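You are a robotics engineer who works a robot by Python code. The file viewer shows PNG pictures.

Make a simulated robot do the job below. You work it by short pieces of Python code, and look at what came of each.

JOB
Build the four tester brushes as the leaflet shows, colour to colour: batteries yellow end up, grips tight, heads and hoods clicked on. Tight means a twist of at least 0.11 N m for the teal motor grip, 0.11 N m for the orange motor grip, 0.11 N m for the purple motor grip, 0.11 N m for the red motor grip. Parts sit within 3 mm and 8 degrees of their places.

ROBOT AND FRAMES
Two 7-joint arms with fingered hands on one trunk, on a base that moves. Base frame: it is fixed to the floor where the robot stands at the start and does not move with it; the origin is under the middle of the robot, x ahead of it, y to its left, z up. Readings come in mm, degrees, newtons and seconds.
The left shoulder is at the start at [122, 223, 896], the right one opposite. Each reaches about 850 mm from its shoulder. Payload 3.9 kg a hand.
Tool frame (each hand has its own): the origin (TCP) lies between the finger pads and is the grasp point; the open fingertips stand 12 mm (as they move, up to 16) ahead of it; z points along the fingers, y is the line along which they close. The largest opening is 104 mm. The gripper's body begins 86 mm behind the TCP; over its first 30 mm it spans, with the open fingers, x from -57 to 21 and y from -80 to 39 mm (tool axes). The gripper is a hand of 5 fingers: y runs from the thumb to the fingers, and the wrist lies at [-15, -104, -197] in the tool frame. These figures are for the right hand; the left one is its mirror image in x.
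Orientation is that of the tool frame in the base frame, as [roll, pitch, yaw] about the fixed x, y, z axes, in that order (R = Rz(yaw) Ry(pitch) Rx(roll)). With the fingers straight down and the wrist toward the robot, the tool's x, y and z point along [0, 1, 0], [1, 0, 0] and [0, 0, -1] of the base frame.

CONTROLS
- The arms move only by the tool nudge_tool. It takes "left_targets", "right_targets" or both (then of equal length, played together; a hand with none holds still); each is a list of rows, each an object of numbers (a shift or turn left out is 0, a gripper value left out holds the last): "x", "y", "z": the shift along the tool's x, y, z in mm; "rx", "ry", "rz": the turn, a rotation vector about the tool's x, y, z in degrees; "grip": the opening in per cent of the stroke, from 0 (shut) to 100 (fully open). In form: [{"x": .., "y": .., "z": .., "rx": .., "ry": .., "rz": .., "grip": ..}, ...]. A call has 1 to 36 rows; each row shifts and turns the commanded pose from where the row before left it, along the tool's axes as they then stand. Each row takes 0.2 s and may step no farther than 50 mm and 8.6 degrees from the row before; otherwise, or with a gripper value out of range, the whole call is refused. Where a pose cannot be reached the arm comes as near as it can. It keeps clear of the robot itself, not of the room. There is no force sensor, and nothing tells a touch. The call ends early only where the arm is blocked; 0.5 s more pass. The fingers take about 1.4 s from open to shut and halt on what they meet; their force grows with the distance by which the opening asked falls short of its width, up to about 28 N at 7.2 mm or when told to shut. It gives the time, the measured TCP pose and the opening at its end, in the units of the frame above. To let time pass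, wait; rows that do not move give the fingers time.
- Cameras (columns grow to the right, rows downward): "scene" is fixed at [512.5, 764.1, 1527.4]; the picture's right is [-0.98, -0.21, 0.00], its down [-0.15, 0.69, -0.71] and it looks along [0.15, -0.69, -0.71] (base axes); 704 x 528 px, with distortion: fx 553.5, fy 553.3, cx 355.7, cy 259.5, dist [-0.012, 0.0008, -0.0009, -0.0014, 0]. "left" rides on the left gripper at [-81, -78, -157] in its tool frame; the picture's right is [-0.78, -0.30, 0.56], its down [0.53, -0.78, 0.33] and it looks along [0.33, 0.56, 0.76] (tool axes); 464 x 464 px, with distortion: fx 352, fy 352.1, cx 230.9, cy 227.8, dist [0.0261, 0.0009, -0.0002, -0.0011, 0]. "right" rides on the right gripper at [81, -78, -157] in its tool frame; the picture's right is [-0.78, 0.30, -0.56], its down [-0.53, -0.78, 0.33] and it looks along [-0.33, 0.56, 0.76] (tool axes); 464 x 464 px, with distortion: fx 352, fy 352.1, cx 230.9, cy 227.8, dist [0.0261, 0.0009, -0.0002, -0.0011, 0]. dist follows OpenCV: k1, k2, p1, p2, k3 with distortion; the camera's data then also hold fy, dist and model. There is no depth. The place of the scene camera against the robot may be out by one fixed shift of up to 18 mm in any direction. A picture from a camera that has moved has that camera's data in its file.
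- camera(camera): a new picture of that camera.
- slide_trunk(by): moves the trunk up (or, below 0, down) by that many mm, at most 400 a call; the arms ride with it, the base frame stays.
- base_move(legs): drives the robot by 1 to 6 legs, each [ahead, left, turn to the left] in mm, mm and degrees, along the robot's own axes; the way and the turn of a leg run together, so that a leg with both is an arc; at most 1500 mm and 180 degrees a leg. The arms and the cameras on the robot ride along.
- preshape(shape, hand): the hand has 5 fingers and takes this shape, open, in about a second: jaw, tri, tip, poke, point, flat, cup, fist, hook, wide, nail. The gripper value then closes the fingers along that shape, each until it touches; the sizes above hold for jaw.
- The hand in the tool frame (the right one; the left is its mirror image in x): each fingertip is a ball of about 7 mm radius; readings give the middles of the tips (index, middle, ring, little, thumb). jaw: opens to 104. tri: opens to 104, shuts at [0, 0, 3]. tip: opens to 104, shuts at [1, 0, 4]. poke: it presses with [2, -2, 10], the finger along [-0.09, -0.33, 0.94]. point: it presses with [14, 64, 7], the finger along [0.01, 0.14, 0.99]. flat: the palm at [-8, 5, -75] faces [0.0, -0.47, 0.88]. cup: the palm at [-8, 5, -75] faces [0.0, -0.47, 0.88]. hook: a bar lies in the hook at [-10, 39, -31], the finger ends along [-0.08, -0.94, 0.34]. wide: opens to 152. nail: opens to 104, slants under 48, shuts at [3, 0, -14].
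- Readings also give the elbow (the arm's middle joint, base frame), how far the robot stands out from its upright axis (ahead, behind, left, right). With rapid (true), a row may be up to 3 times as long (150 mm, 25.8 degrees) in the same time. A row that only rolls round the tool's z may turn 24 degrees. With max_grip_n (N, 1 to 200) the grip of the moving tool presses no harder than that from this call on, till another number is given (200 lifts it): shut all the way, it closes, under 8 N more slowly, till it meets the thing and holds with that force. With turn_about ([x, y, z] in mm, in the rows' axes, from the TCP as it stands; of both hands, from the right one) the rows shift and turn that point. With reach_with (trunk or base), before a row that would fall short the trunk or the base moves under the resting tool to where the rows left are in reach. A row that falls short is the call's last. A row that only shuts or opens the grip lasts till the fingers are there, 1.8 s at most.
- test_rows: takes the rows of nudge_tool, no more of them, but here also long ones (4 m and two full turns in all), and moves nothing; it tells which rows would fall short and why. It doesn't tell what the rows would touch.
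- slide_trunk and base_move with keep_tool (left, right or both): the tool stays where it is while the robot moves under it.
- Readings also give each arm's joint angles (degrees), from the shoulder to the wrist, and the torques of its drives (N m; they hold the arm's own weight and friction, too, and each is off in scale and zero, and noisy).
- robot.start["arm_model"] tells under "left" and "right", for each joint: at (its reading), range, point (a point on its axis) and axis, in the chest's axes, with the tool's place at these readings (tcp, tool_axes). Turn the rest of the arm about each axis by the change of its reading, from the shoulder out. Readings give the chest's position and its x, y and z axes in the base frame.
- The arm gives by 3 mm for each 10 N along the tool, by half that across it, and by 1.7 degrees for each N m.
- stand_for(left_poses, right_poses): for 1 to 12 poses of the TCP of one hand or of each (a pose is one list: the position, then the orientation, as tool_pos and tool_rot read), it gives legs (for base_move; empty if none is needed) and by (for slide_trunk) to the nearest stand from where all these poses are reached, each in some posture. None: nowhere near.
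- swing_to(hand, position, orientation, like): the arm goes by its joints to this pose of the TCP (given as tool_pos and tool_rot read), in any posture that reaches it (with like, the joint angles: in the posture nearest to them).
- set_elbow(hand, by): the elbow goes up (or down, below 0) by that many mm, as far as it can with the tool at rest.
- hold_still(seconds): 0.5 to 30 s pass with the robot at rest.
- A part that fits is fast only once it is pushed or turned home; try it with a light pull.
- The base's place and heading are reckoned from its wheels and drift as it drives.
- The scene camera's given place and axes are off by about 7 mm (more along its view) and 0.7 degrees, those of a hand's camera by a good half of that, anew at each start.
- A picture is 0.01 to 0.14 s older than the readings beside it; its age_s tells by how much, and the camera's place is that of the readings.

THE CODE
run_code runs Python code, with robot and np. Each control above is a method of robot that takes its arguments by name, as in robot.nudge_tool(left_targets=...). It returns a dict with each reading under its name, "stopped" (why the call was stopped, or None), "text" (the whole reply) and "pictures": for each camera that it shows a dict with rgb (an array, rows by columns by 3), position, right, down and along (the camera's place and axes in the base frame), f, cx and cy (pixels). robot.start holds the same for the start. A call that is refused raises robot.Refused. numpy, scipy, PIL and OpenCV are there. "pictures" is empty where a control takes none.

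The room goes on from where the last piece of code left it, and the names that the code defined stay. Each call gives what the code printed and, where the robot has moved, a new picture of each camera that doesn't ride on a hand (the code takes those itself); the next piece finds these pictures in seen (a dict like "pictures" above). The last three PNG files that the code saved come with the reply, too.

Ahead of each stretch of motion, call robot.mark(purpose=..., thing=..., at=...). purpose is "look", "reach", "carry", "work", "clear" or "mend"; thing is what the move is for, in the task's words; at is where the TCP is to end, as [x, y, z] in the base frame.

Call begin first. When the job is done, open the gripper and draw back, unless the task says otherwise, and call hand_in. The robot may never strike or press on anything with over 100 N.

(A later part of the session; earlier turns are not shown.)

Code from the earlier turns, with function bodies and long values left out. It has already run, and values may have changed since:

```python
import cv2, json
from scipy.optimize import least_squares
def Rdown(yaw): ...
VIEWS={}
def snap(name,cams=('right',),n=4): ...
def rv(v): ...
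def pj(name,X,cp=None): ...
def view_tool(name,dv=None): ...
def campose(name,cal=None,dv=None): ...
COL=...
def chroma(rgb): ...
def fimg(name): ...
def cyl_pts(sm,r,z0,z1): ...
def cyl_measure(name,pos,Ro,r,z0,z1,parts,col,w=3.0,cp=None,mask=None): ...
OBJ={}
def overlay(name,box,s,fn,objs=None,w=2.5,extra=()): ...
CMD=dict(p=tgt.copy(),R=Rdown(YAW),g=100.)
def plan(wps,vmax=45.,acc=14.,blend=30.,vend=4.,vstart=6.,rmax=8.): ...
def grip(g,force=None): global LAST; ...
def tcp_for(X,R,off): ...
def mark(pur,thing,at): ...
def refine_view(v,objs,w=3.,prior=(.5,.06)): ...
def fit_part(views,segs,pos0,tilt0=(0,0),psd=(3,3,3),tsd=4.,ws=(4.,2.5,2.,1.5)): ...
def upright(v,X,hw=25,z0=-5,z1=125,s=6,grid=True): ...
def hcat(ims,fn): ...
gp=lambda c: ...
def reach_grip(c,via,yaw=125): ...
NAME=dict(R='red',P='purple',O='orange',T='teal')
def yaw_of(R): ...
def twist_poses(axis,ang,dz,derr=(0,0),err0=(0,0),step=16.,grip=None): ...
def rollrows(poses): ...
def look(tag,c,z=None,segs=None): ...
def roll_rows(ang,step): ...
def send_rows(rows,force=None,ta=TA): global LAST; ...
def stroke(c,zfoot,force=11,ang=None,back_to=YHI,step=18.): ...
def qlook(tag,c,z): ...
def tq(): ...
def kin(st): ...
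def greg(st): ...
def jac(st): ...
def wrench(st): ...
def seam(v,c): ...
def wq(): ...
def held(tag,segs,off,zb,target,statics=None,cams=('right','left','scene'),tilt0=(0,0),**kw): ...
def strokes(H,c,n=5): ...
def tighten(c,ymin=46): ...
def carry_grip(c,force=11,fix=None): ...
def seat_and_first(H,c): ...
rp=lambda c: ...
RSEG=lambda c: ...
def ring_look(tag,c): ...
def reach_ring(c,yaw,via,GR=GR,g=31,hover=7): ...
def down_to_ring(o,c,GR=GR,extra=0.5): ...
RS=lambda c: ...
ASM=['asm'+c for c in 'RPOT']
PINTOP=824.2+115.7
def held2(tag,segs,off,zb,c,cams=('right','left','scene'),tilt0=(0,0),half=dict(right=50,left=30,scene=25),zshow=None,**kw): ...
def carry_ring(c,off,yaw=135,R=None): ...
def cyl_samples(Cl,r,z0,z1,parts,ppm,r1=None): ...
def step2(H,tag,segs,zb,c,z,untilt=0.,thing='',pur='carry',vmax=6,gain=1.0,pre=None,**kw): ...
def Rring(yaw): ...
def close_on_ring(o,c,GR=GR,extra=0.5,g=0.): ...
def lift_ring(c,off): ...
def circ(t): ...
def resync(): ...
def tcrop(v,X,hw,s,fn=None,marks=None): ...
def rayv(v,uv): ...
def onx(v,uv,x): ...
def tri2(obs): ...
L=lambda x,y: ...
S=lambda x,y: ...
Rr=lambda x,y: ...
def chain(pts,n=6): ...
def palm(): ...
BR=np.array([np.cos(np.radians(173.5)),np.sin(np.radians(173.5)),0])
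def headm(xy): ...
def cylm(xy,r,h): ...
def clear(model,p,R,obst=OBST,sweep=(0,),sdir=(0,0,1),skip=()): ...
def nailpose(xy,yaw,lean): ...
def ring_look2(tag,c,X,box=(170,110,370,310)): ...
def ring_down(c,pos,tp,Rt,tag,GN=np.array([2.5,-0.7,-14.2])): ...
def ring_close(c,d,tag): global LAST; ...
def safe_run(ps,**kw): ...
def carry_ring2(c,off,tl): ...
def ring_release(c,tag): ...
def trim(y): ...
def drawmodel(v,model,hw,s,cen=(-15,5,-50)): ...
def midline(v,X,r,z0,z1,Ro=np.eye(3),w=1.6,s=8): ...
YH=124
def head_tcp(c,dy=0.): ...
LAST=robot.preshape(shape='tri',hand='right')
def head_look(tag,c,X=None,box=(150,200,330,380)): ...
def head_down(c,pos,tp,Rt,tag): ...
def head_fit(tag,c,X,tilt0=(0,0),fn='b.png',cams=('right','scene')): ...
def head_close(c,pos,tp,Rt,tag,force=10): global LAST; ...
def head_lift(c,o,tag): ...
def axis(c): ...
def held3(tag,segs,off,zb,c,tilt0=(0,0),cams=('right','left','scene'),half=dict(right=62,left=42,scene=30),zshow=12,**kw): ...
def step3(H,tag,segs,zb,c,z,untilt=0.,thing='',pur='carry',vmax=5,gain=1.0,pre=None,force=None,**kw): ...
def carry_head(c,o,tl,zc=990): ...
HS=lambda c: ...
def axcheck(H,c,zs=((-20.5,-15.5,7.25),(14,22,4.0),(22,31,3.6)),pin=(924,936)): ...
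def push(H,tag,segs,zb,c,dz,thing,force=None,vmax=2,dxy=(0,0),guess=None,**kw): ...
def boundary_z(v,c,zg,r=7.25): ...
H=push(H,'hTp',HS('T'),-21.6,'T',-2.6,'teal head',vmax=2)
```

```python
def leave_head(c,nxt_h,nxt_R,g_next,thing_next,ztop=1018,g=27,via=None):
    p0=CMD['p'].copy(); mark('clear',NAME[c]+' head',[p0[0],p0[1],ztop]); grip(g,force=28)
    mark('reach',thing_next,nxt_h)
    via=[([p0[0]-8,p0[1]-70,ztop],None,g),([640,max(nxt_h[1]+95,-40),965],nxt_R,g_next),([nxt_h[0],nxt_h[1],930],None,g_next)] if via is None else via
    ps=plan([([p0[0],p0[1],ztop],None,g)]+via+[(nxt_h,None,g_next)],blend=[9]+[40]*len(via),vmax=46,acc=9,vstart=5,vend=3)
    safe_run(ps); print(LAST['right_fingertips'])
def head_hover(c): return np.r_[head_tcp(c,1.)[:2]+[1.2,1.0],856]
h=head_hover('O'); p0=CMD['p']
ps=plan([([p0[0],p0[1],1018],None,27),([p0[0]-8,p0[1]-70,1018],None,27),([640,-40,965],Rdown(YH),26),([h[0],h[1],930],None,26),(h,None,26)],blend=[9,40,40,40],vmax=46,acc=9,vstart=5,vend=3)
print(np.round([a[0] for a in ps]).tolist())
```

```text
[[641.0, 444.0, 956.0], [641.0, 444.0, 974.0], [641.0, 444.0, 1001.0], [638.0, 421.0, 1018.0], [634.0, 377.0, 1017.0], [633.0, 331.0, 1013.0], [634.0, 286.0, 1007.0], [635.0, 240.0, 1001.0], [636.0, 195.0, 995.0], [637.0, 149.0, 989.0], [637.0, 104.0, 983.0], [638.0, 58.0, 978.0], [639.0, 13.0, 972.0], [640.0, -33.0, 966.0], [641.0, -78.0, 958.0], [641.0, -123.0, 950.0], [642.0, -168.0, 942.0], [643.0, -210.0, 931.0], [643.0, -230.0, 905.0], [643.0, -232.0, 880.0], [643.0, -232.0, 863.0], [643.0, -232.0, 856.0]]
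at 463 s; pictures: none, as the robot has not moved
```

```python
leave_head('T',head_hover('O'),Rdown(YH),26,'orange head',ztop=1028)
pos,tp,Rt=head_look('hOa','O',box=(130,170,350,390))
snap('hOa',('left',))
def tuft(tag,c,z=985.3,cams=('left','scene'),xy=None):
    xy=axis(c) if xy is None else xy; obs=[]
    for k in cams:
        v=tag+'_'+k; X=np.r_[xy,z]+BR*6.5; u=pj(v,X)[0]; d=np.linalg.norm(campose(v)[1]-X); hw=int(12*VIEWS[v]['f']/d)+1; ui=u.round().astype(int)
        if min(ui)<hw or ui[0]>VIEWS[v]['rgb'].shape[1]-hw: continue
        im=fimg(v)[ui[1]-hw:ui[1]+hw+1,ui[0]-hw:ui[0]+hw+1]; cc=chroma(COL[c]); cc/=np.linalg.norm(cc); ch_=chroma(im); sc=ch_@cc; ot=np.abs(ch_@np.array([-cc[1],cc[0]]))
        w=np.clip((sc-2*ot)/(0.5*np.percentile(sc,97)),0,1)**2; yy,xx=np.mgrid[-hw:hw+1,-hw:hw+1]
        obs.append((v,ui+np.array([(w*xx).sum(),(w*yy).sum()])/w.sum()))
    return obs
X=np.r_[axis('T'),920]
hcat([upright('hOa_'+k,X,20,-22,82,8) for k in ('left','scene')],'a.png')
print('boundary',boundary_z('hOa_left','T',942.5))
```

```text
t 464.9 pos [639.6 443.6 944.4] err [-0.97 -0.62 -1.66] rot err [ 0.   -0.05  0.18] open 28.7 stopped None
 tips [[9.5, 20.8, 3.9], [-8.9, 20.8, 2.7], [-24.9, -8.5, -58.0], [-35.7, -8.0, -62.2], [-1.7, -21.9, 2.5]]
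t 470.7 pos [ 642.8 -232.1  854. ] err [-0.28 -0.12 -2.  ] rot err [ 0.28 -0.05  0.1 ] open 27.3 stopped None
[[9.5, 20.8, 3.9], [-9.9, 21.5, 4.0], [-25.4, -6.5, -56.4], [-35.7, -8.0, -62.2], [-0.1, -21.8, 2.9]]
fit med 0.06 sd [0.17 0.06 0.3  0.14 0.18] n [('r', 56), ('r', 13)]
head [ 644.31 -230.49  787.42] vs map [-0.06  0.81 -0.04] in tool [-0.15  2.17 65.61] tp-cmd [-0.68  0.15 -2.98]
   yaw 124 res [-0.31  0.02  0.09 -0.  ] F [ 0.78 -0.78 -1.56] M [ 0.24 -0.05  0.06] tips [[9.5, 20.8, 3.9], [-9.9, 21.5, 4.0], [-0.1, -21.8, 2.9]]
boundary 942.6954678334811
at 471 s; pictures: scene, b.png, a.png
```

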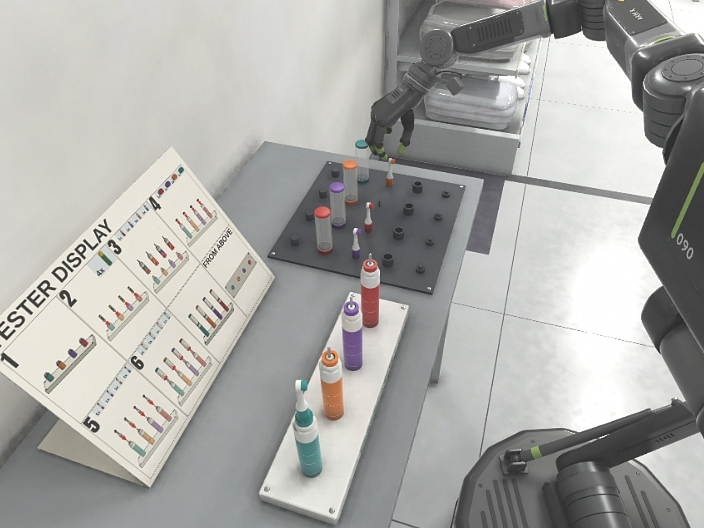

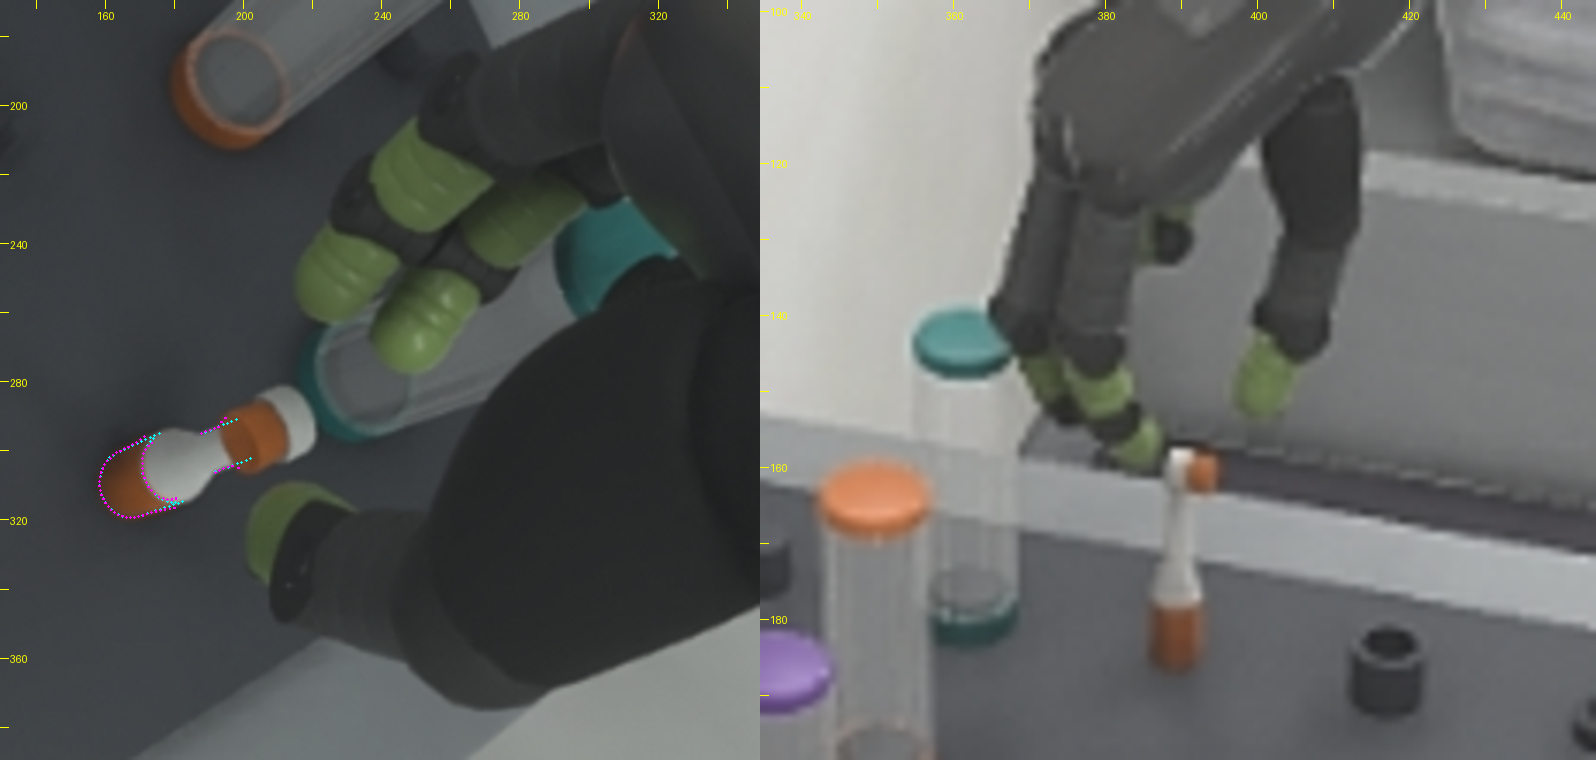

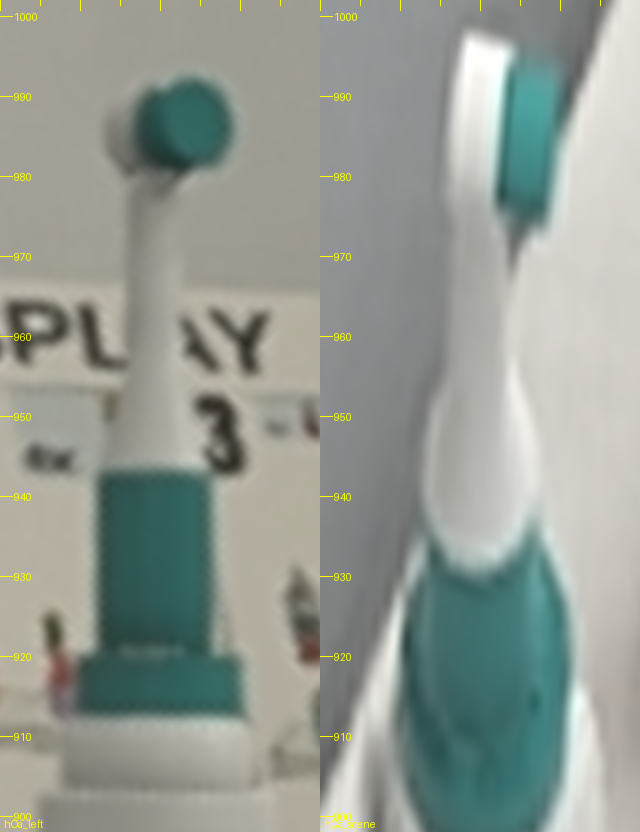

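```python
def tuft_fit(views,xy,zb,c,az0=174.,geo=None,draw=None):
    """fit the tuft (a short cylinder across the head's axis); zb = colour boundary height"""
    x=np.array([az0,0.,0,0]); g=np.array([43.4,3.2,10.2,5.7]) if geo is None else np.array(geo); cps={v:campose(v) for v in views}
    def frame(x):
        d=np.array([np.cos(np.radians(x[0])),np.sin(np.radians(x[0])),0]); Ro=np.stack([[0,0,1.],np.cross(d,[0,0,1.]),d],1)
        return np.r_[xy+x[2:4],zb+g[0]+x[1]],Ro
    for w in (3.,2.,1.5):
        P_,Ro=frame(x); M=[]
        for v in views:
            m=cyl_measure(v,P_,Ro,g[3],g[1],g[2],'tbs',c,w=w,cp=cps[v])
            if m is not None and len(m['e'])>=3: m['X']=cyl_pts(m['sm'],g[3],g[1],g[2]); m['v']=v; M.append(m)
        def rf(x):
            P_,Ro=frame(x); return np.concatenate([np.sum((m['e']-pj(m['v'],P_+m['X']@Ro.T,cps[m['v']]))*m['n'],1) for m in M])
        for sc in (1.5,.5):
            wt=1/.4/np.sqrt(1+(rf(x)/sc)**2)
            x=least_squares(lambda y:np.r_[rf(y)*wt,(y[0]-az0)/30,y[1]/1.,y[2:]/.05],x,max_nfev=4).x
    print(c,'azimuth %.1f dz %.1f med %.2f'%(x[0],x[1],np.median(abs(rf(x)))),[len(m['e']) for m in M]); return x,M
ims=[]
for v in ('hOa_left','hOa_scene'): refine_view(v,ASM)
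mL=midline('hOa_left',np.r_[axis('T'),0],3.6,965,976); mS=midline('hOa_scene',np.r_[axis('T'),0],3.6,958,970); print(mL,mS)
dxy=np.linalg.solve(np.array([mL[3][:2],mS[3][:2]]),[mL[0],mS[0]]); print(dxy)
x,M=tuft_fit(['hOa_left','hOa_scene'],axis('T')+dxy,942.6,'T')
for m in M:
    u=m['all'].mean(0).astype(int); ims.append(overlay(m['v'],(u[0]-15,u[1]-15,u[0]+15,u[1]+15),14,None,objs=[],extra=[m]))
for v,c in (('p0_right','P'),('n0_right','R'),('hOa_right','O'),('hTa_right','T')):
    Xh=OBJ['head'+c]['pos']; mm=midline(v,np.r_[Xh[:2],0],3.7,803,809); 
    x,M=tuft_fit([v],Xh[:2]+mm[0]*mm[3][:2],787.4,c); print(mm)
    for m in M:
        u=m['all'].mean(0).astype(int); ims.append(overlay(m['v'],(u[0]-25,u[1]-25,u[0]+25,u[1]+25),5.5,None,objs=[],extra=[m]))
hcat(ims,'a.png')
```

```text
(np.float64(-0.680621355640409), np.float64(2.773663007933435), np.float32(8.277601), array([-0.43, -0.9 ,  0.  ])) (np.float64(0.3987534475636336), np.float64(4.2904767621991144), np.float32(27.735004), array([-0.92, -0.4 ,  0.  ]))
[-0.97  1.21]
T azimuth 201.3 dz -0.1 med 0.69 [29, 28]
P azimuth 175.8 dz -0.5 med 0.70 [66]
(np.float64(-0.4829359850582029), np.float64(3.87212751511256), np.float32(79.9962), array([-0.46, -0.89,  0.  ]))
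R azimuth 173.6 dz -0.3 med 0.71 [56]
(np.float64(-0.4850547859935188), np.float64(3.828994614279802), np.float32(61.296886), array([-0.32, -0.95,  0.  ]))
O azimuth 173.6 dz -0.5 med 0.66 [59]
(np.float64(-0.8155681611038628), np.float64(3.8858760596458692), np.float32(91.59498), array([-0.17, -0.98,  0.  ]))
T azimuth 174.1 dz -0.2 med 0.71 [59]
(np.float64(-0.025760534253681966), np.float64(3.8926938786227145), np.float32(87.584724), array([-0.16, -0.99,  0.  ]))
at 471 s; pictures: a.png
```

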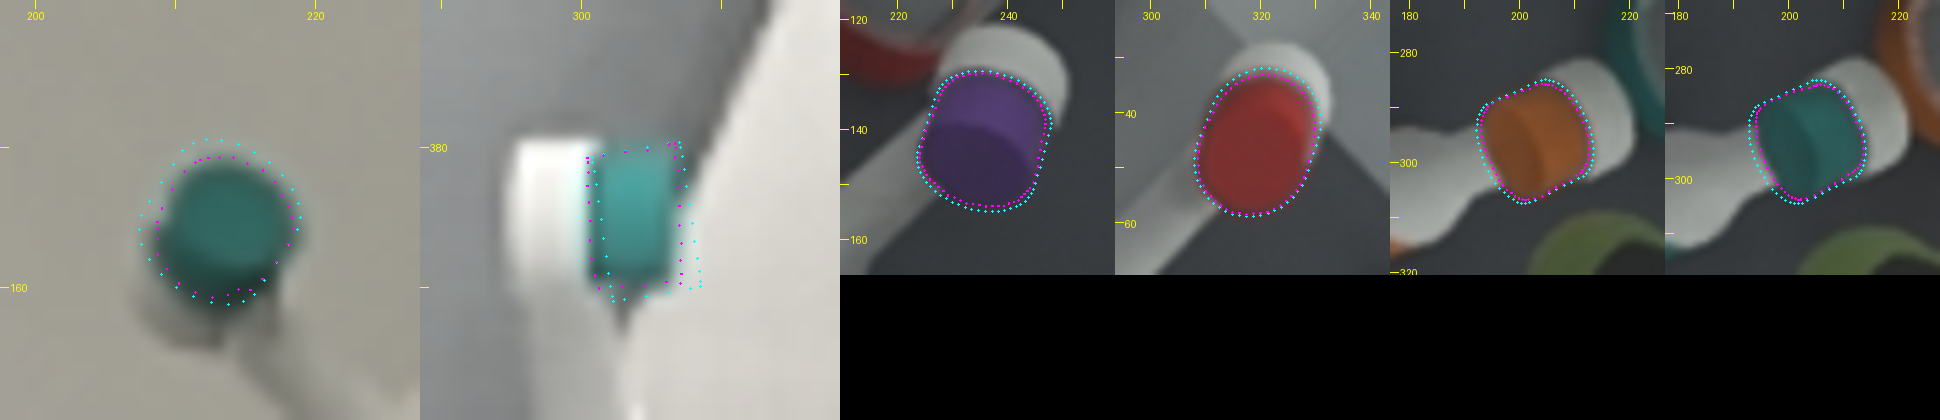

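```python
def tuft_fit(views,xy,zb,c,az0=174.,geo=(43.0,3.2,10.2,5.3,-3.2,6.3),freegeo=False,psd=.7,fixaz=False):
    x0=np.r_[az0,0.,0,0,geo]; x=x0.copy(); cps={v:campose(v) for v in views}
    sd=np.r_[.01 if fixaz else 30,.7,psd,psd,.01,np.full(5,1. if freegeo else .001)]
    def frame(x):
        d=np.array([np.cos(np.radians(x[0])),np.sin(np.radians(x[0])),0]); Ro=np.stack([[0,0,1.],np.cross(d,[0,0,1.]),d],1)
        return np.r_[xy+x[2:4],zb+x[4]+x[1]],Ro
    seg=lambda x,k:(x[7],x[5],x[6]) if k==0 else (x[9],x[8],x[5])
    for w in (2.5,2.,1.5):
        P_,Ro=frame(x); M=[]
        for v in views:
            for k,(parts,col) in enumerate((('tbs',c),('bs','*'))):
                m=cyl_measure(v,P_,Ro,*seg(x,k),parts,col,w=w,cp=cps[v])
                if m is None: continue
                if k==1:
                    ok=np.cos(m['sm'][:,0])>-.55
                    for kk in ('sm','n','e'): m[kk]=m[kk][ok]
                if len(m['e'])>=3: m['k']=k; m['v']=v; M.append(m)
        def rf(x):
            P_,Ro=frame(x); return np.concatenate([np.sum((m['e']-pj(m['v'],P_+cyl_pts(m['sm'],*seg(x,m['k']))@Ro.T,cps[m['v']]))*m['n'],1) for m in M])
        for sc in (1.5,.5):
            wt=1/.4/np.sqrt(1+(rf(x)/sc)**2)
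            s=least_squares(lambda y:np.r_[rf(y)*wt,(y-x0)/sd],x,max_nfev=4); x=s.x
    e=np.sqrt(np.diag(np.linalg.inv(s.jac.T@s.jac)))
    print(c,'azimuth %.1f +-%.1f'%(x[0],e[0]),'d',x[1:4],'geo',x[4:],'med %.2f'%np.median(abs(rf(x))),[len(m['e']) for m in M]); return x,M
G=[]
for v,c in (('p0_right','P'),('n0_right','R'),('hOa_right','O'),('hTa_right','T')):
    x,M=tuft_fit([v],OBJ['head'+c]['pos'][:2],787.4,c,freegeo=True); G.append(x[4:])
GEO=np.mean(G,0); print(GEO)
ims=[]
for vs in (['hOa_left','hOa_scene'],['hOa_left'],['hOa_scene']):
    x,M=tuft_fit(vs,axis('T'),942.6,'T',geo=GEO,az0=180)
    if len(vs)==2:
      for v in vs:
        Mv=[m for m in M if m['v']==v]; u=Mv[0]['all'].mean(0).astype(int); ims.append(overlay(v,(u[0]-15,u[1]-15,u[0]+15,u[1]+15),16,None,objs=[],extra=Mv))
hcat(ims,'a.png')
```

```text
P azimuth 174.1 +-0.5 d [-0.15  0.05  0.33] geo [43.    3.13  9.46  5.29 -2.42  6.27] med 0.09 [62, 39]
R azimuth 174.3 +-0.6 d [-0.22  0.04  0.33] geo [43.    3.6   9.18  5.35 -2.59  6.1 ] med 0.06 [51, 29]
O azimuth 173.5 +-0.6 d [-0.11 -0.01  0.82] geo [43.    3.48  9.38  5.37 -2.45  6.26] med 0.09 [55, 36]
T azimuth 174.4 +-0.6 d [0.02 0.07 0.03] geo [43.    3.29  9.26  5.26 -2.5   6.27] med 0.10 [53, 36]
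[43.    3.38  9.32  5.32 -2.49  6.23]
T azimuth 190.5 +-1.3 d [-0.17  0.53 -0.69] geo [43.    3.38  9.32  5.32 -2.49  6.23] med 0.25 [25, 7, 30, 21]
T azimuth 181.3 +-2.8 d [-0.51 -0.09 -0.87] geo [43.    3.38  9.32  5.32 -2.49  6.23] med 0.26 [25, 9]
T azimuth 190.8 +-1.3 d [ 0.26  0.42 -0.48] geo [43.    3.38  9.32  5.32 -2.49  6.23] med 0.15 [30, 21]
at 471 s; pictures: a.png
```

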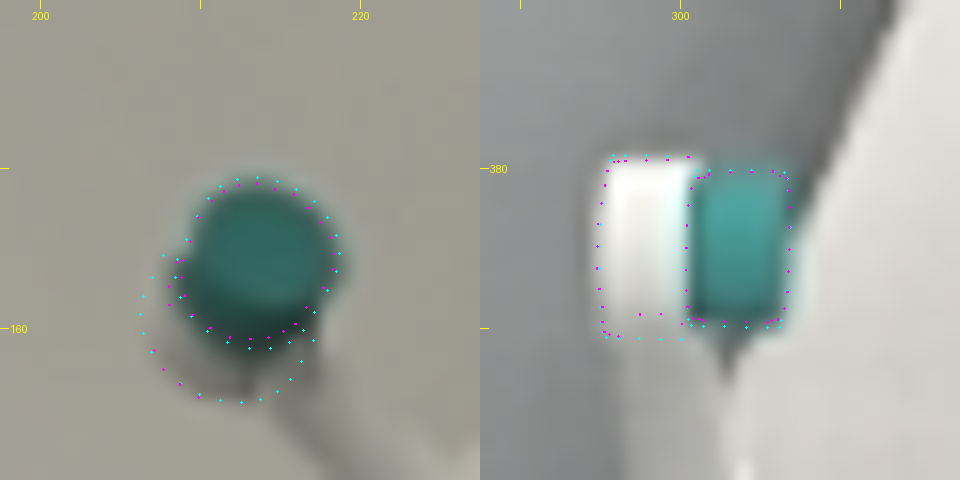

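```python
ims=[]
for t in ('hTc','hTd','hTh','hTj','hTl','hTm','hTn','hTo','hTp'):
    vs=[t+'_'+k for k in ('right','left','scene') if t+'_'+k in VIEWS]
    tp,Rt=view_tool(t+'_right')
    pos_,tl_,M=fit_part(vs,HS('T'),tp+Rt@np.array([-.8,3,-.5]),(-1,0),psd=(2,2,2),tsd=2)
    top=pos_+rv([*tl_,0])@np.array([0,0,43.])
    print(t,end=' '); x,M=tuft_fit(vs,top[:2],pos_[2],'T',geo=GEO,az0=180)
    u=pj(t+'_scene',top+BR*3)[0].astype(int); ims.append(overlay(t+'_scene',(u[0]-10,u[1]-12,u[0]+10,u[1]+12),10,None,objs=[],extra=[m for m in M if m['v'].endswith('scene')]))
hcat(ims,'a.png')
pos,tp,Rt=OBJ['headO']['pos'],*view_tool('hOa_right')
```

```text
fit med 0.31 sd [0.23 0.19 0.36 0.5  0.62] n [('r', 8), ('r', 31), ('s', 7), ('s', 8)]
hTc T azimuth 184.9 +-0.6 d [ 0.17  0.32 -0.29] geo [43.    3.38  9.32  5.32 -2.49  6.23] med 0.16 [21, 22, 7, 8]
fit med 0.14 sd [0.21 0.06 0.34 0.13 0.37] n [('r', 38), ('r', 30), ('s', 11), ('s', 8)]
hTd T azimuth 184.8 +-0.6 d [-0.26  0.18  0.08] geo [43.    3.38  9.32  5.32 -2.49  6.23] med 0.12 [37, 26, 15, 6]
fit med 0.24 sd [0.08 0.05 0.16 0.14 0.21] n [('r', 34), ('r', 30), ('l', 30), ('l', 19), ('s', 12), ('s', 12)]
hTh T azimuth 185.4 +-0.5 d [-0.43  0.22 -0.09] geo [43.    3.38  9.32  5.32 -2.49  6.23] med 0.18 [34, 26, 7, 8, 25, 16]
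fit med 0.23 sd [0.08 0.05 0.12 0.13 0.25] n [('r', 32), ('r', 30), ('l', 32), ('l', 20), ('s', 14), ('s', 10)]
hTj T azimuth 184.9 +-0.5 d [ 0.    0.02 -0.13] geo [43.    3.38  9.32  5.32 -2.49  6.23] med 0.21 [35, 25, 4, 8, 26, 15]
fit med 0.22 sd [0.08 0.06 0.13 0.18 0.25] n [('r', 30), ('r', 28), ('l', 26), ('l', 20), ('s', 11), ('s', 9)]
hTl T azimuth 190.2 +-0.5 d [-0.11  0.21 -0.22] geo [43.    3.38  9.32  5.32 -2.49  6.23] med 0.18 [26, 29, 10, 9, 23, 13]
fit med 0.25 sd [0.09 0.06 0.13 0.17 0.25] n [('r', 33), ('r', 22), ('l', 26), ('l', 18), ('s', 14), ('s', 9)]
hTm T azimuth 189.9 +-0.7 d [ 0.15 -0.13 -0.1 ] geo [43.    3.38  9.32  5.32 -2.49  6.23] med 0.25 [16, 28, 4, 8, 22, 12]
fit med 0.24 sd [0.19 0.09 0.28 0.25 0.51] n [('r', 7), ('r', 27), ('l', 12), ('l', 19), ('s', 4), ('s', 10)]
hTn T azimuth 190.5 +-0.7 d [ 1.01  0.89 -0.96] geo [43.    3.38  9.32  5.32 -2.49  6.23] med 0.16 [17, 29, 5, 9, 18, 11]
fit med 0.24 sd [0.16 0.08 0.26 0.21 0.45] n [('r', 13), ('r', 25), ('l', 12), ('l', 19), ('s', 7), ('s', 10)]
hTo T azimuth 190.4 +-0.7 d [ 1.01  0.34 -0.58] geo [43.    3.38  9.32  5.32 -2.49  6.23] med 0.24 [17, 27, 10, 9, 21, 12]
fit med 0.23 sd [0.14 0.07 0.23 0.19 0.42] n [('r', 14), ('r', 25), ('l', 15), ('l', 19), ('s', 7), ('s', 10)]
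hTp T azimuth 190.6 +-0.6 d [ 0.2   0.02 -0.12] geo [43.    3.38  9.32  5.32 -2.49  6.23] med 0.23 [20, 28, 8, 9, 22, 11]
at 471 s; pictures: a.png
```

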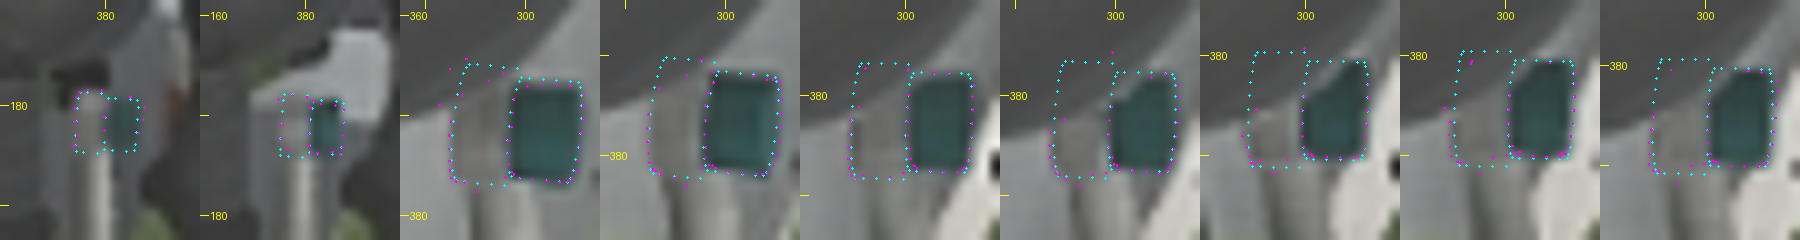

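```python
pos,tl,M=fit_part(['hOa_right'],HS('O'),np.r_[OBJ['headO']['pos'][:2],787.4],psd=(3,3,.3),tsd=.2); tp,Rt=view_tool('hOa_right')
pos,tp,Rt=head_down('O',pos,tp,Rt,'hOb')
assert np.linalg.norm((Rt.T@(pos-tp))[:2]-[0,2])<2.5
o,tl,pos=head_close('O',pos,tp,Rt,'hOc')
```

```text
fit med 0.06 sd [0.17 0.06 0.3  0.14 0.18] n [('r', 56), ('r', 13)]
t 472.3 pos [ 641.8 -232.4  786.6] err [-1.03 -0.31 -1.7 ] rot err [0.17 0.11 0.  ] open 27.3 stopped None
[[9.5, 20.8, 3.9], [-9.9, 21.5, 4.0], [-25.4, -6.5, -56.4], [-35.7, -8.0, -62.2], [-0.1, -21.8, 2.9]]
fit med 0.24 sd [0.21 0.06 0.29 0.13 0.18] n [('r', 73), ('r', 30)]
head [ 643.57 -231.15  787.48] vs map [-0.73 -0.66  0.07] in tool [ 0.14  2.57 -0.74] tp-cmd [-1.31 -0.6  -1.55]
   yaw 124 res [-0.06 -0.02  0.08 -0.  ] F [-0.23 -0.12 -0.48] M [-0.01 -0.11 -0.06] tips [[9.5, 20.8, 3.9], [-9.9, 21.5, 4.0], [-0.1, -21.8, 2.9]]
t 474.0 pos [ 643.1 -232.5  787.3] err [-0.16 -0.85 -1.  ] rot err [0.3  0.09 0.1 ] open 6.0 stopped None
   yaw 124 res [-0.03 -0.01 -0.12 -0.01] F [-1.93 -0.4   0.59] M [ 0.04 -0.2  -0.04] tips [[8.9, 8.6, 3.1], [-7.4, 10.4, 3.8], [-0.5, -11.5, 2.6]]
fit med 0.15 sd [0.2  0.06 0.32 0.15 0.34] n [('r', 45), ('r', 30), ('s', 11), ('s', 6)]
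head [ 643.71 -231.13  787.56] tilt [-1.37  0.77] in tool [-0.01  1.18 -0.49]
at 474 s; pictures: scene, b.png
```

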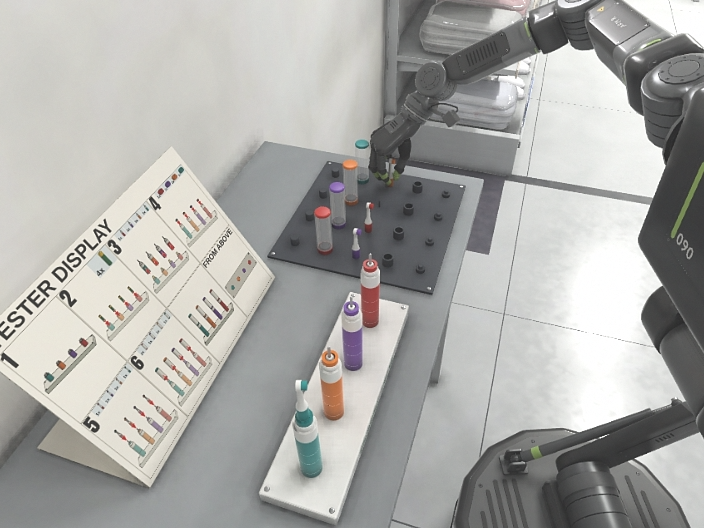

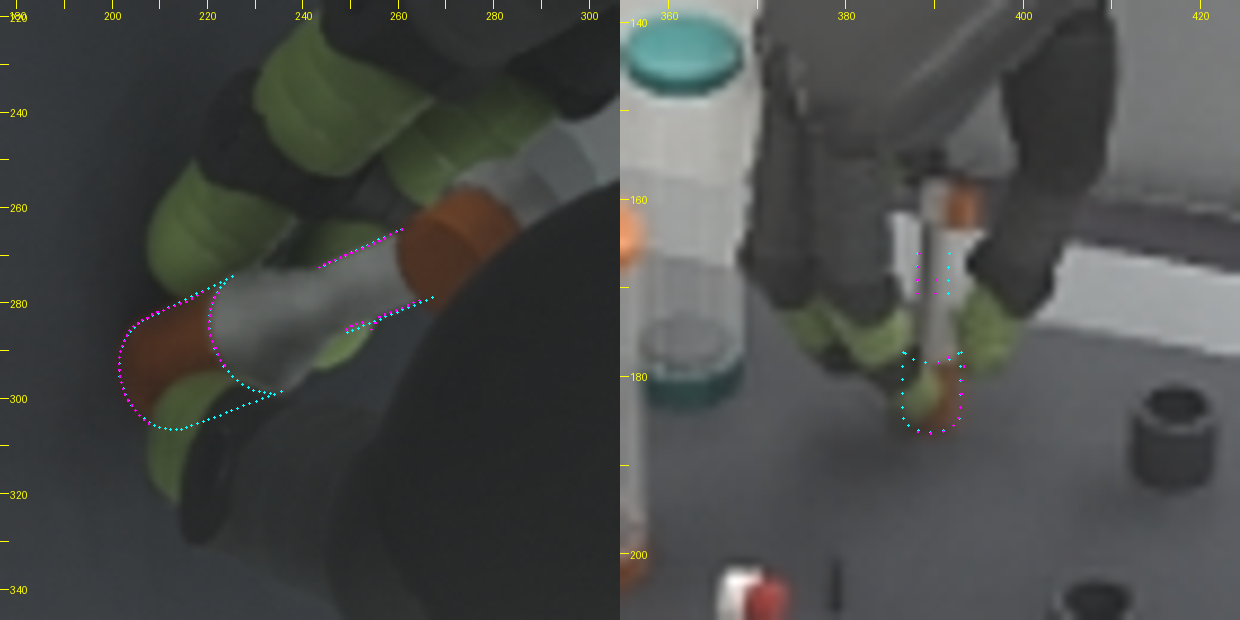

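```python
def azim(tag,c,pos_,tl_):
    vs=[tag+'_'+k for k in ('right','left','scene') if tag+'_'+k in VIEWS]
    top=pos_+rv([*tl_,0])@np.array([0,0,43.]); x,M=tuft_fit(vs,top[:2],pos_[2],c,geo=GEO,az0=178); return x[0]
o,tl,pos=head_lift('O',o,'hOd'); az=azim('hOd','O',pos,tl)
```

```text
t 475.3 pos [ 642.  -231.4  815.6] err [-1.26  0.25 -0.7 ] rot err [0.3  0.09 0.1 ] open 6.7 stopped None
   yaw 124 res [-0.04 -0.04 -0.11  0.02] F [-0.71 -0.14  0.69] M [-0.04  0.04 -0.02] tips [[8.9, 8.6, 3.1], [-8.6, 7.9, 3.9], [-0.5, -11.5, 2.6]]
fit med 0.13 sd [0.18 0.06 0.29 0.15 0.35] n [('r', 46), ('r', 30), ('s', 13), ('s', 8)]
head [ 642.84 -230.33  815.74] tilt [-1.4  1.1] in tool [-0.14  1.39 -0.4 ]
O azimuth 179.4 +-0.6 d [ 0.23 -0.21  0.01] geo [43.    3.38  9.32  5.32 -2.49  6.23] med 0.13 [44, 24, 16, 8]
at 475 s; pictures: scene, a.png
```

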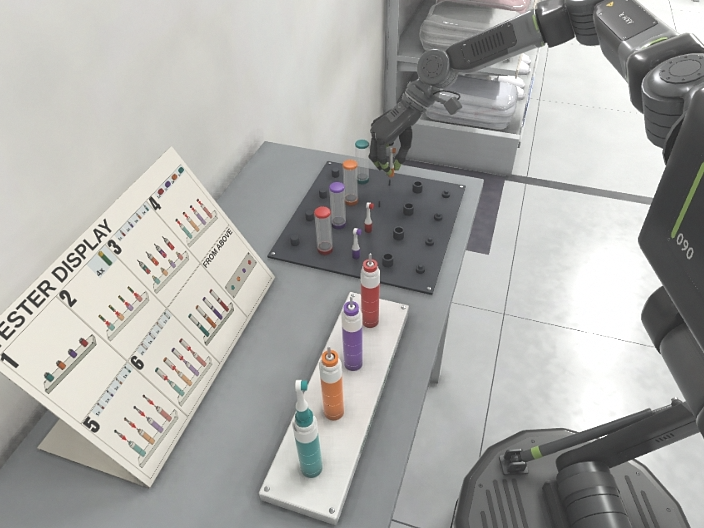

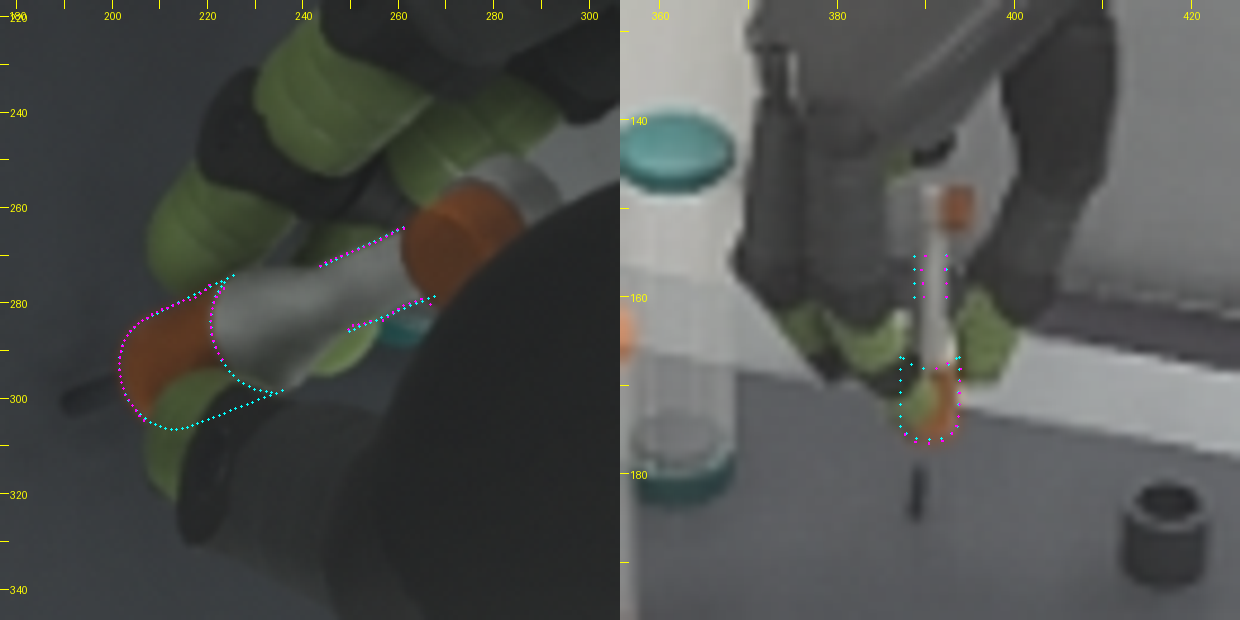

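```python
def carry_head(c,o,tl,az,zc=992,corr=(2.0,1.6,0.8)):
    R=rv([0,0,171.5-az])@rv([-tl[0],-tl[1],0])@CMD['R']; p0=CMD['p'].copy()
    h=tcp_for(np.r_[axis(c),PINTOP+5+21.6],R,o)+corr
    mark('carry',NAME[c]+' head',h)
    ps=plan([([p0[0],p0[1],905],),([625,max(p0[1]+70,40),zc],R),([h[0],h[1],zc],R),(h,)],blend=[28,50,14],vmax=46,acc=10,vstart=5,vend=3)
    safe_run(ps); tag='h%sh'%c; snap(tag,('right','left','scene')); wq()
    H=held3(tag,HS(c),o,-21.6,c,psd=(2,2,1.5),tsd=3); azim(tag,c,H['pos'],H['tilt']); axcheck(H,c,pin=(923,932)); return H
H=carry_head('O',o,tl,az)
```

```text
t 480.3 pos [630.4 351.8 966.5] err [-1.43 -3.2  -0.36] rot err [-0.08  0.06  0.13] open 6.6 stopped None
   yaw 116 res [ 0.09  0.02 -0.05  0.01] F [-0.29 -0.76  0.11] M [ 0.11 -0.02  0.03] tips [[9.0, 10.1, 4.6], [-8.6, 7.9, 3.9], [0.1, -10.8, 1.9]]
fit med 0.21 sd [0.09 0.06 0.19 0.14 0.24] n [('r', 40), ('r', 32), ('l', 36), ('l', 16), ('s', 18), ('s', 12)]
tcp [629.44 353.1  965.52] cmd err [-2.4  -1.9  -1.35] | ref [631.29 354.13 966.32] in tool [ 0.12  2.13 -0.74] tilt [-1.55  1.9 ] | bottom [630.57 353.55 944.74] OFF [-0.56 -0.33]
O azimuth 172.0 +-0.5 d [ 0.37 -0.56  0.06] geo [43.    3.38  9.32  5.32 -2.49  6.23] med 0.16 [52, 28, 22, 5, 26, 15]
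right | z-18: -0.58 r6.7 g30 | z18: -0.03 r3.9 g52 | z26: -0.28 r3.4 g16 | pin -0.54 r2.4 g19 a [-0.27 -0.96]
left | z-18: -0.04 r7.2 g81 | z18: -0.49 r3.3 g11 | z26: 0.19 r3.5 g47 | pin 0.18 r1.8 g35 a [-0.59 -0.8 ]
scene | z-18: -0.63 r7.5 g34 | z18: -0.19 r3.8 g43 | z26: 0.01 r3.8 g41 | pin 0.07 r2.9 g20 a [-0.95 -0.3 ]
at 480 s; pictures: scene, b.png
```

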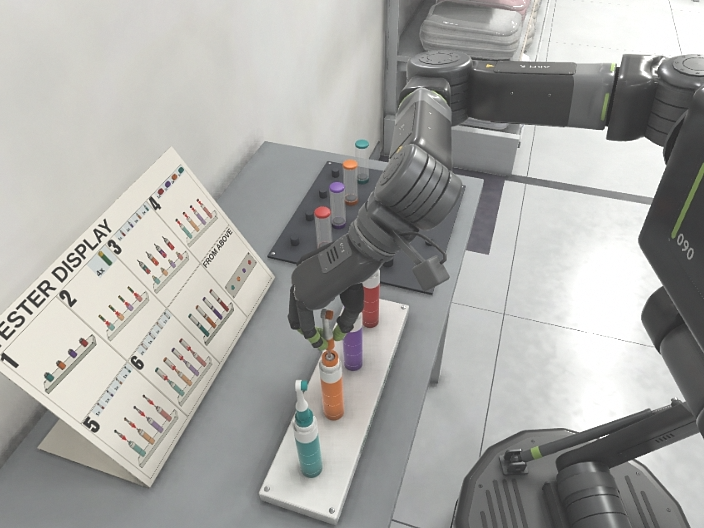

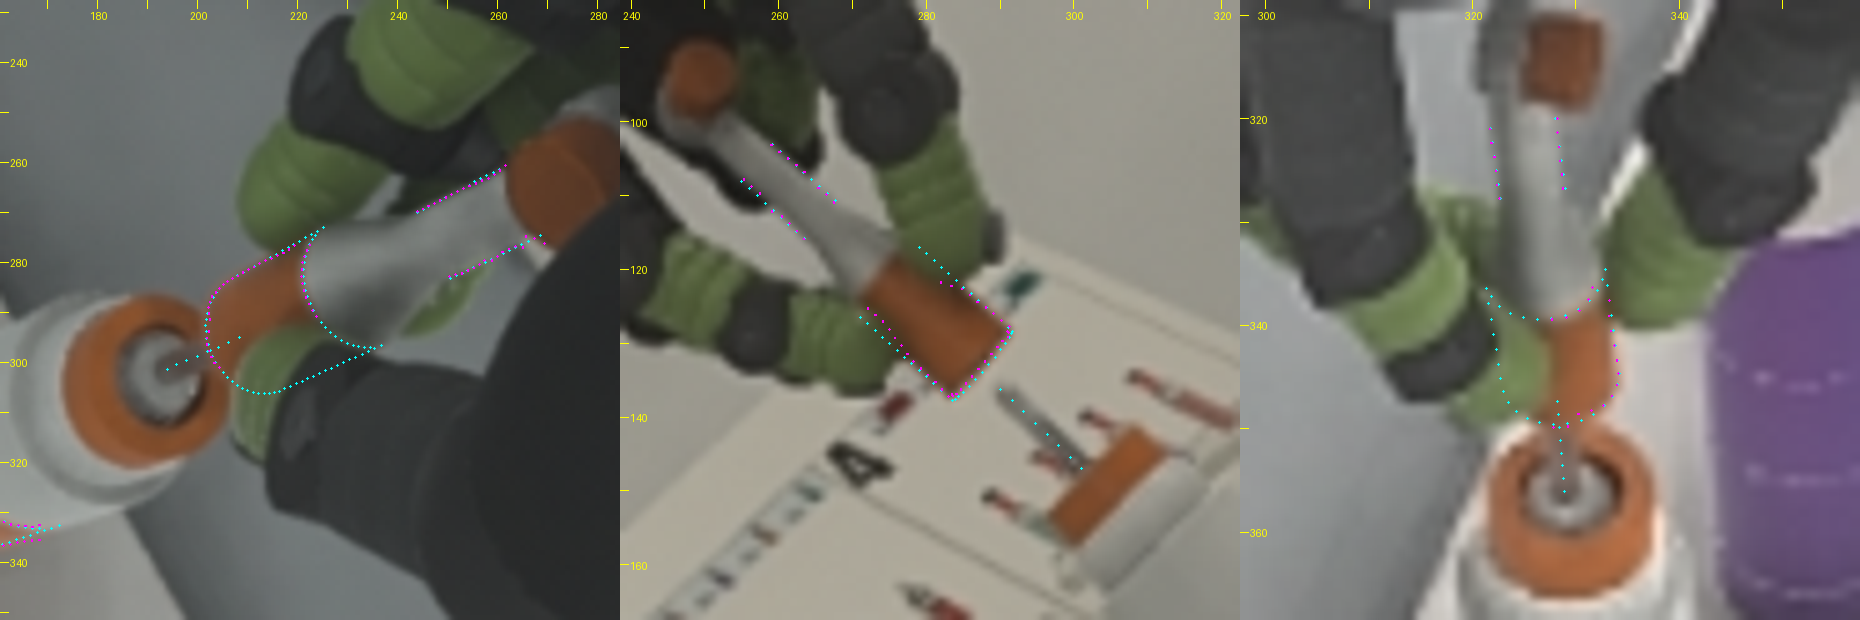

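```python
H=step3(H,'hOi',HS('O'),-21.6,'O',942.8,untilt=1.0,thing='orange head',gain=0.9,vmax=3,psd=(1.5,1.5,1.5),tsd=2); axcheck(H,'O',pin=(922,930))
```

```text
t 481.0 pos [629.5 352.9 964.8] err [-2.15 -1.84 -0.06] rot err [-0.22 -0.02  0.19] open 7.7 stopped None
   yaw 116 res [ 0.06 -0.03  0.02  0.03] F [-0.17  0.36 -0.76] M [ 0.02 -0.12 -0.06] tips [[9.0, 9.2, 3.9], [-8.6, 7.9, 3.9], [-0.7, -11.7, 2.4]]
fit med 0.2 sd [0.09 0.05 0.14 0.15 0.26] n [('r', 44), ('r', 34), ('l', 35), ('l', 17), ('s', 19), ('s', 12)]
tcp [629.46 353.5  964.58] cmd err [-2.19 -1.23 -0.27] | ref [631.15 354.18 965.98] in tool [-0.12  1.9  -1.27] tilt [-0.56  1.18] | bottom [630.7  353.96 944.39] OFF [-0.43  0.09]
right | z-18: -0.54 r6.7 g33 | z18: -0.03 r3.8 g46 | z26: -0.17 r3.5 g62 | pin -0.75 r2.3 g14 a [-0.24 -0.97]
left | z-18: -0.12 r7.3 g79 | z18: 0.55 r4.5 g10 | z26: -0.03 r3.4 g53 | pin -0.49 r2.5 g29 a [-0.59 -0.8 ]
scene | z-18: -0.21 r7.5 g46 | z18: 0.16 r4.0 g69 | z26: -0.59 r3.1 g14 | pin -0.55 r2.4 g18 a [-0.95 -0.3 ]
at 481 s; pictures: scene, b.png
```

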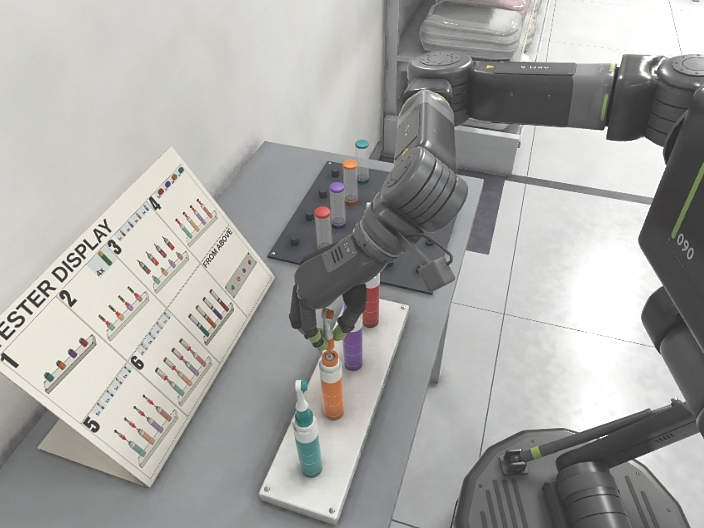

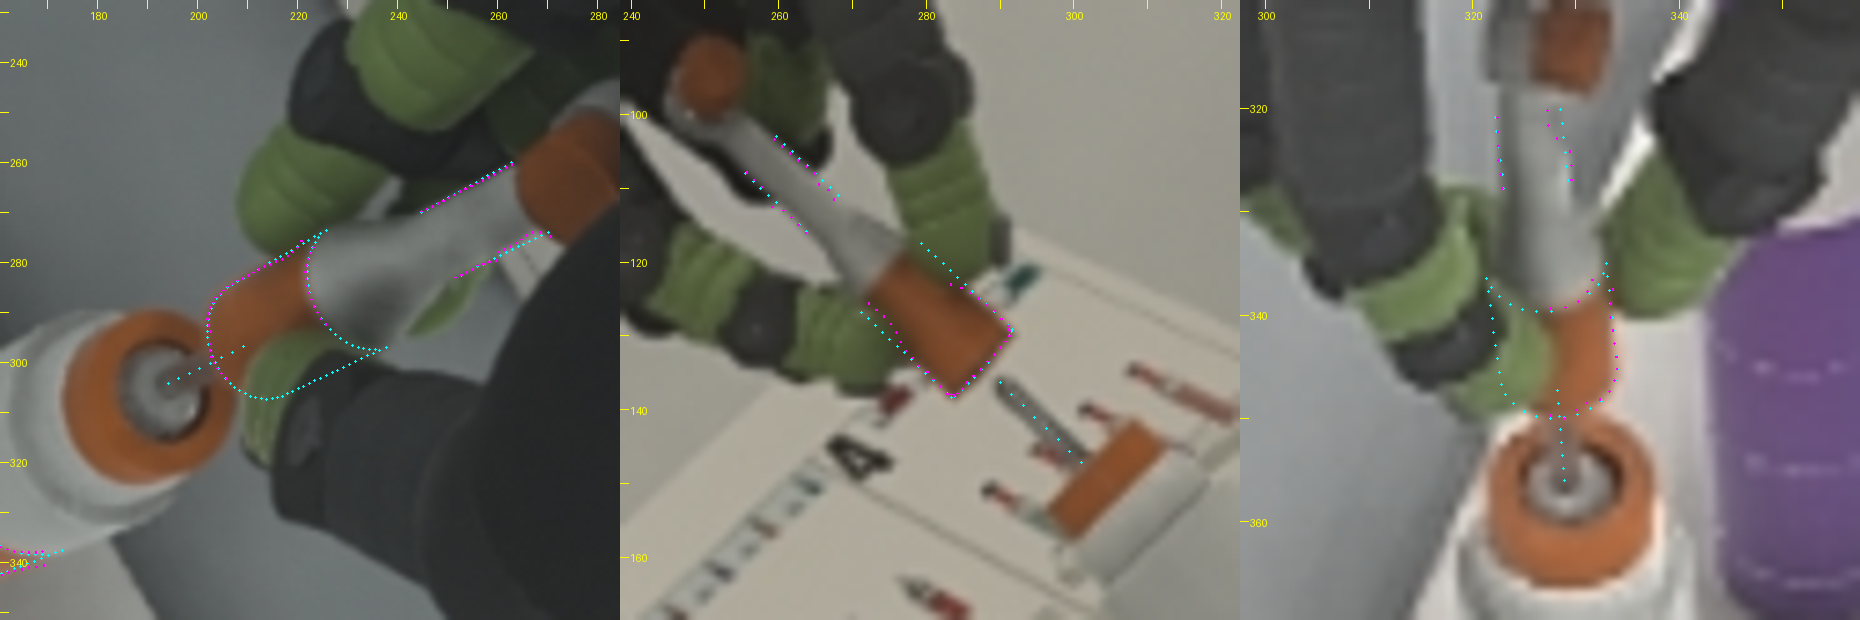

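```python
H=step3(H,'hOj',HS('O'),-21.6,'O',940.8,thing='orange head',gain=0.8,vmax=2,psd=(1.5,1.5,1.5),tsd=2)
if np.linalg.norm(H['bot'][:2]-axis('O'))<0.7:
    H=step3(H,'hOk',HS('O'),-21.6,'O',936.8,thing='orange head',gain=0.5,vmax=2,psd=(1.5,1.5,1.5),tsd=2)
```

```text
t 481.9 pos [630.2 352.8 961. ] err [-1.79 -1.87 -0.26] rot err [0.23 0.2  0.29] open 7.7 stopped None
   yaw 116 res [-0.1   0.15  0.07 -0.05] F [ 0.53 -0.59  0.51] M [0.07 0.26 0.2 ] tips [[9.0, 9.2, 3.9], [-8.6, 7.9, 3.9], [-0.7, -11.7, 2.4]]
fit med 0.24 sd [0.09 0.05 0.14 0.15 0.25] n [('r', 45), ('r', 34), ('l', 34), ('l', 17), ('s', 19), ('s', 12)]
tcp [630.23 353.26 960.35] cmd err [-1.76 -1.41 -0.92] | ref [631.52 354.   961.86] in tool [ 0.13  1.59 -1.4 ] tilt [-0.13  1.37] | bottom [631.01 353.95 940.26] OFF [-0.13  0.08]
t 482.8 pos [629.4 354.1 957.3] err [-2.65 -0.53 -0.5 ] rot err [0.23 0.2  0.29] open 7.3 stopped None
   yaw 116 res [ 0.09 -0.1   0.07  0.04] F [-0.21  0.96 -1.38] M [ 0.02 -0.25 -0.11] tips [[9.0, 9.2, 3.9], [-8.6, 7.9, 3.9], [-0.1, -11.6, 2.7]]
fit med 0.19 sd [0.08 0.05 0.14 0.15 0.24] n [('r', 46), ('r', 33), ('l', 36), ('l', 18), ('s', 20), ('s', 12)]
tcp [630.16 353.33 956.82] cmd err [-1.89 -1.3  -0.98] | ref [631.86 353.82 957.71] in tool [-0.29  1.8  -0.77] tilt [0.14 2.1 ] | bottom [631.07 353.87 936.13] OFF [-0.06 -0.01]
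at 483 s; pictures: scene, b.png
```

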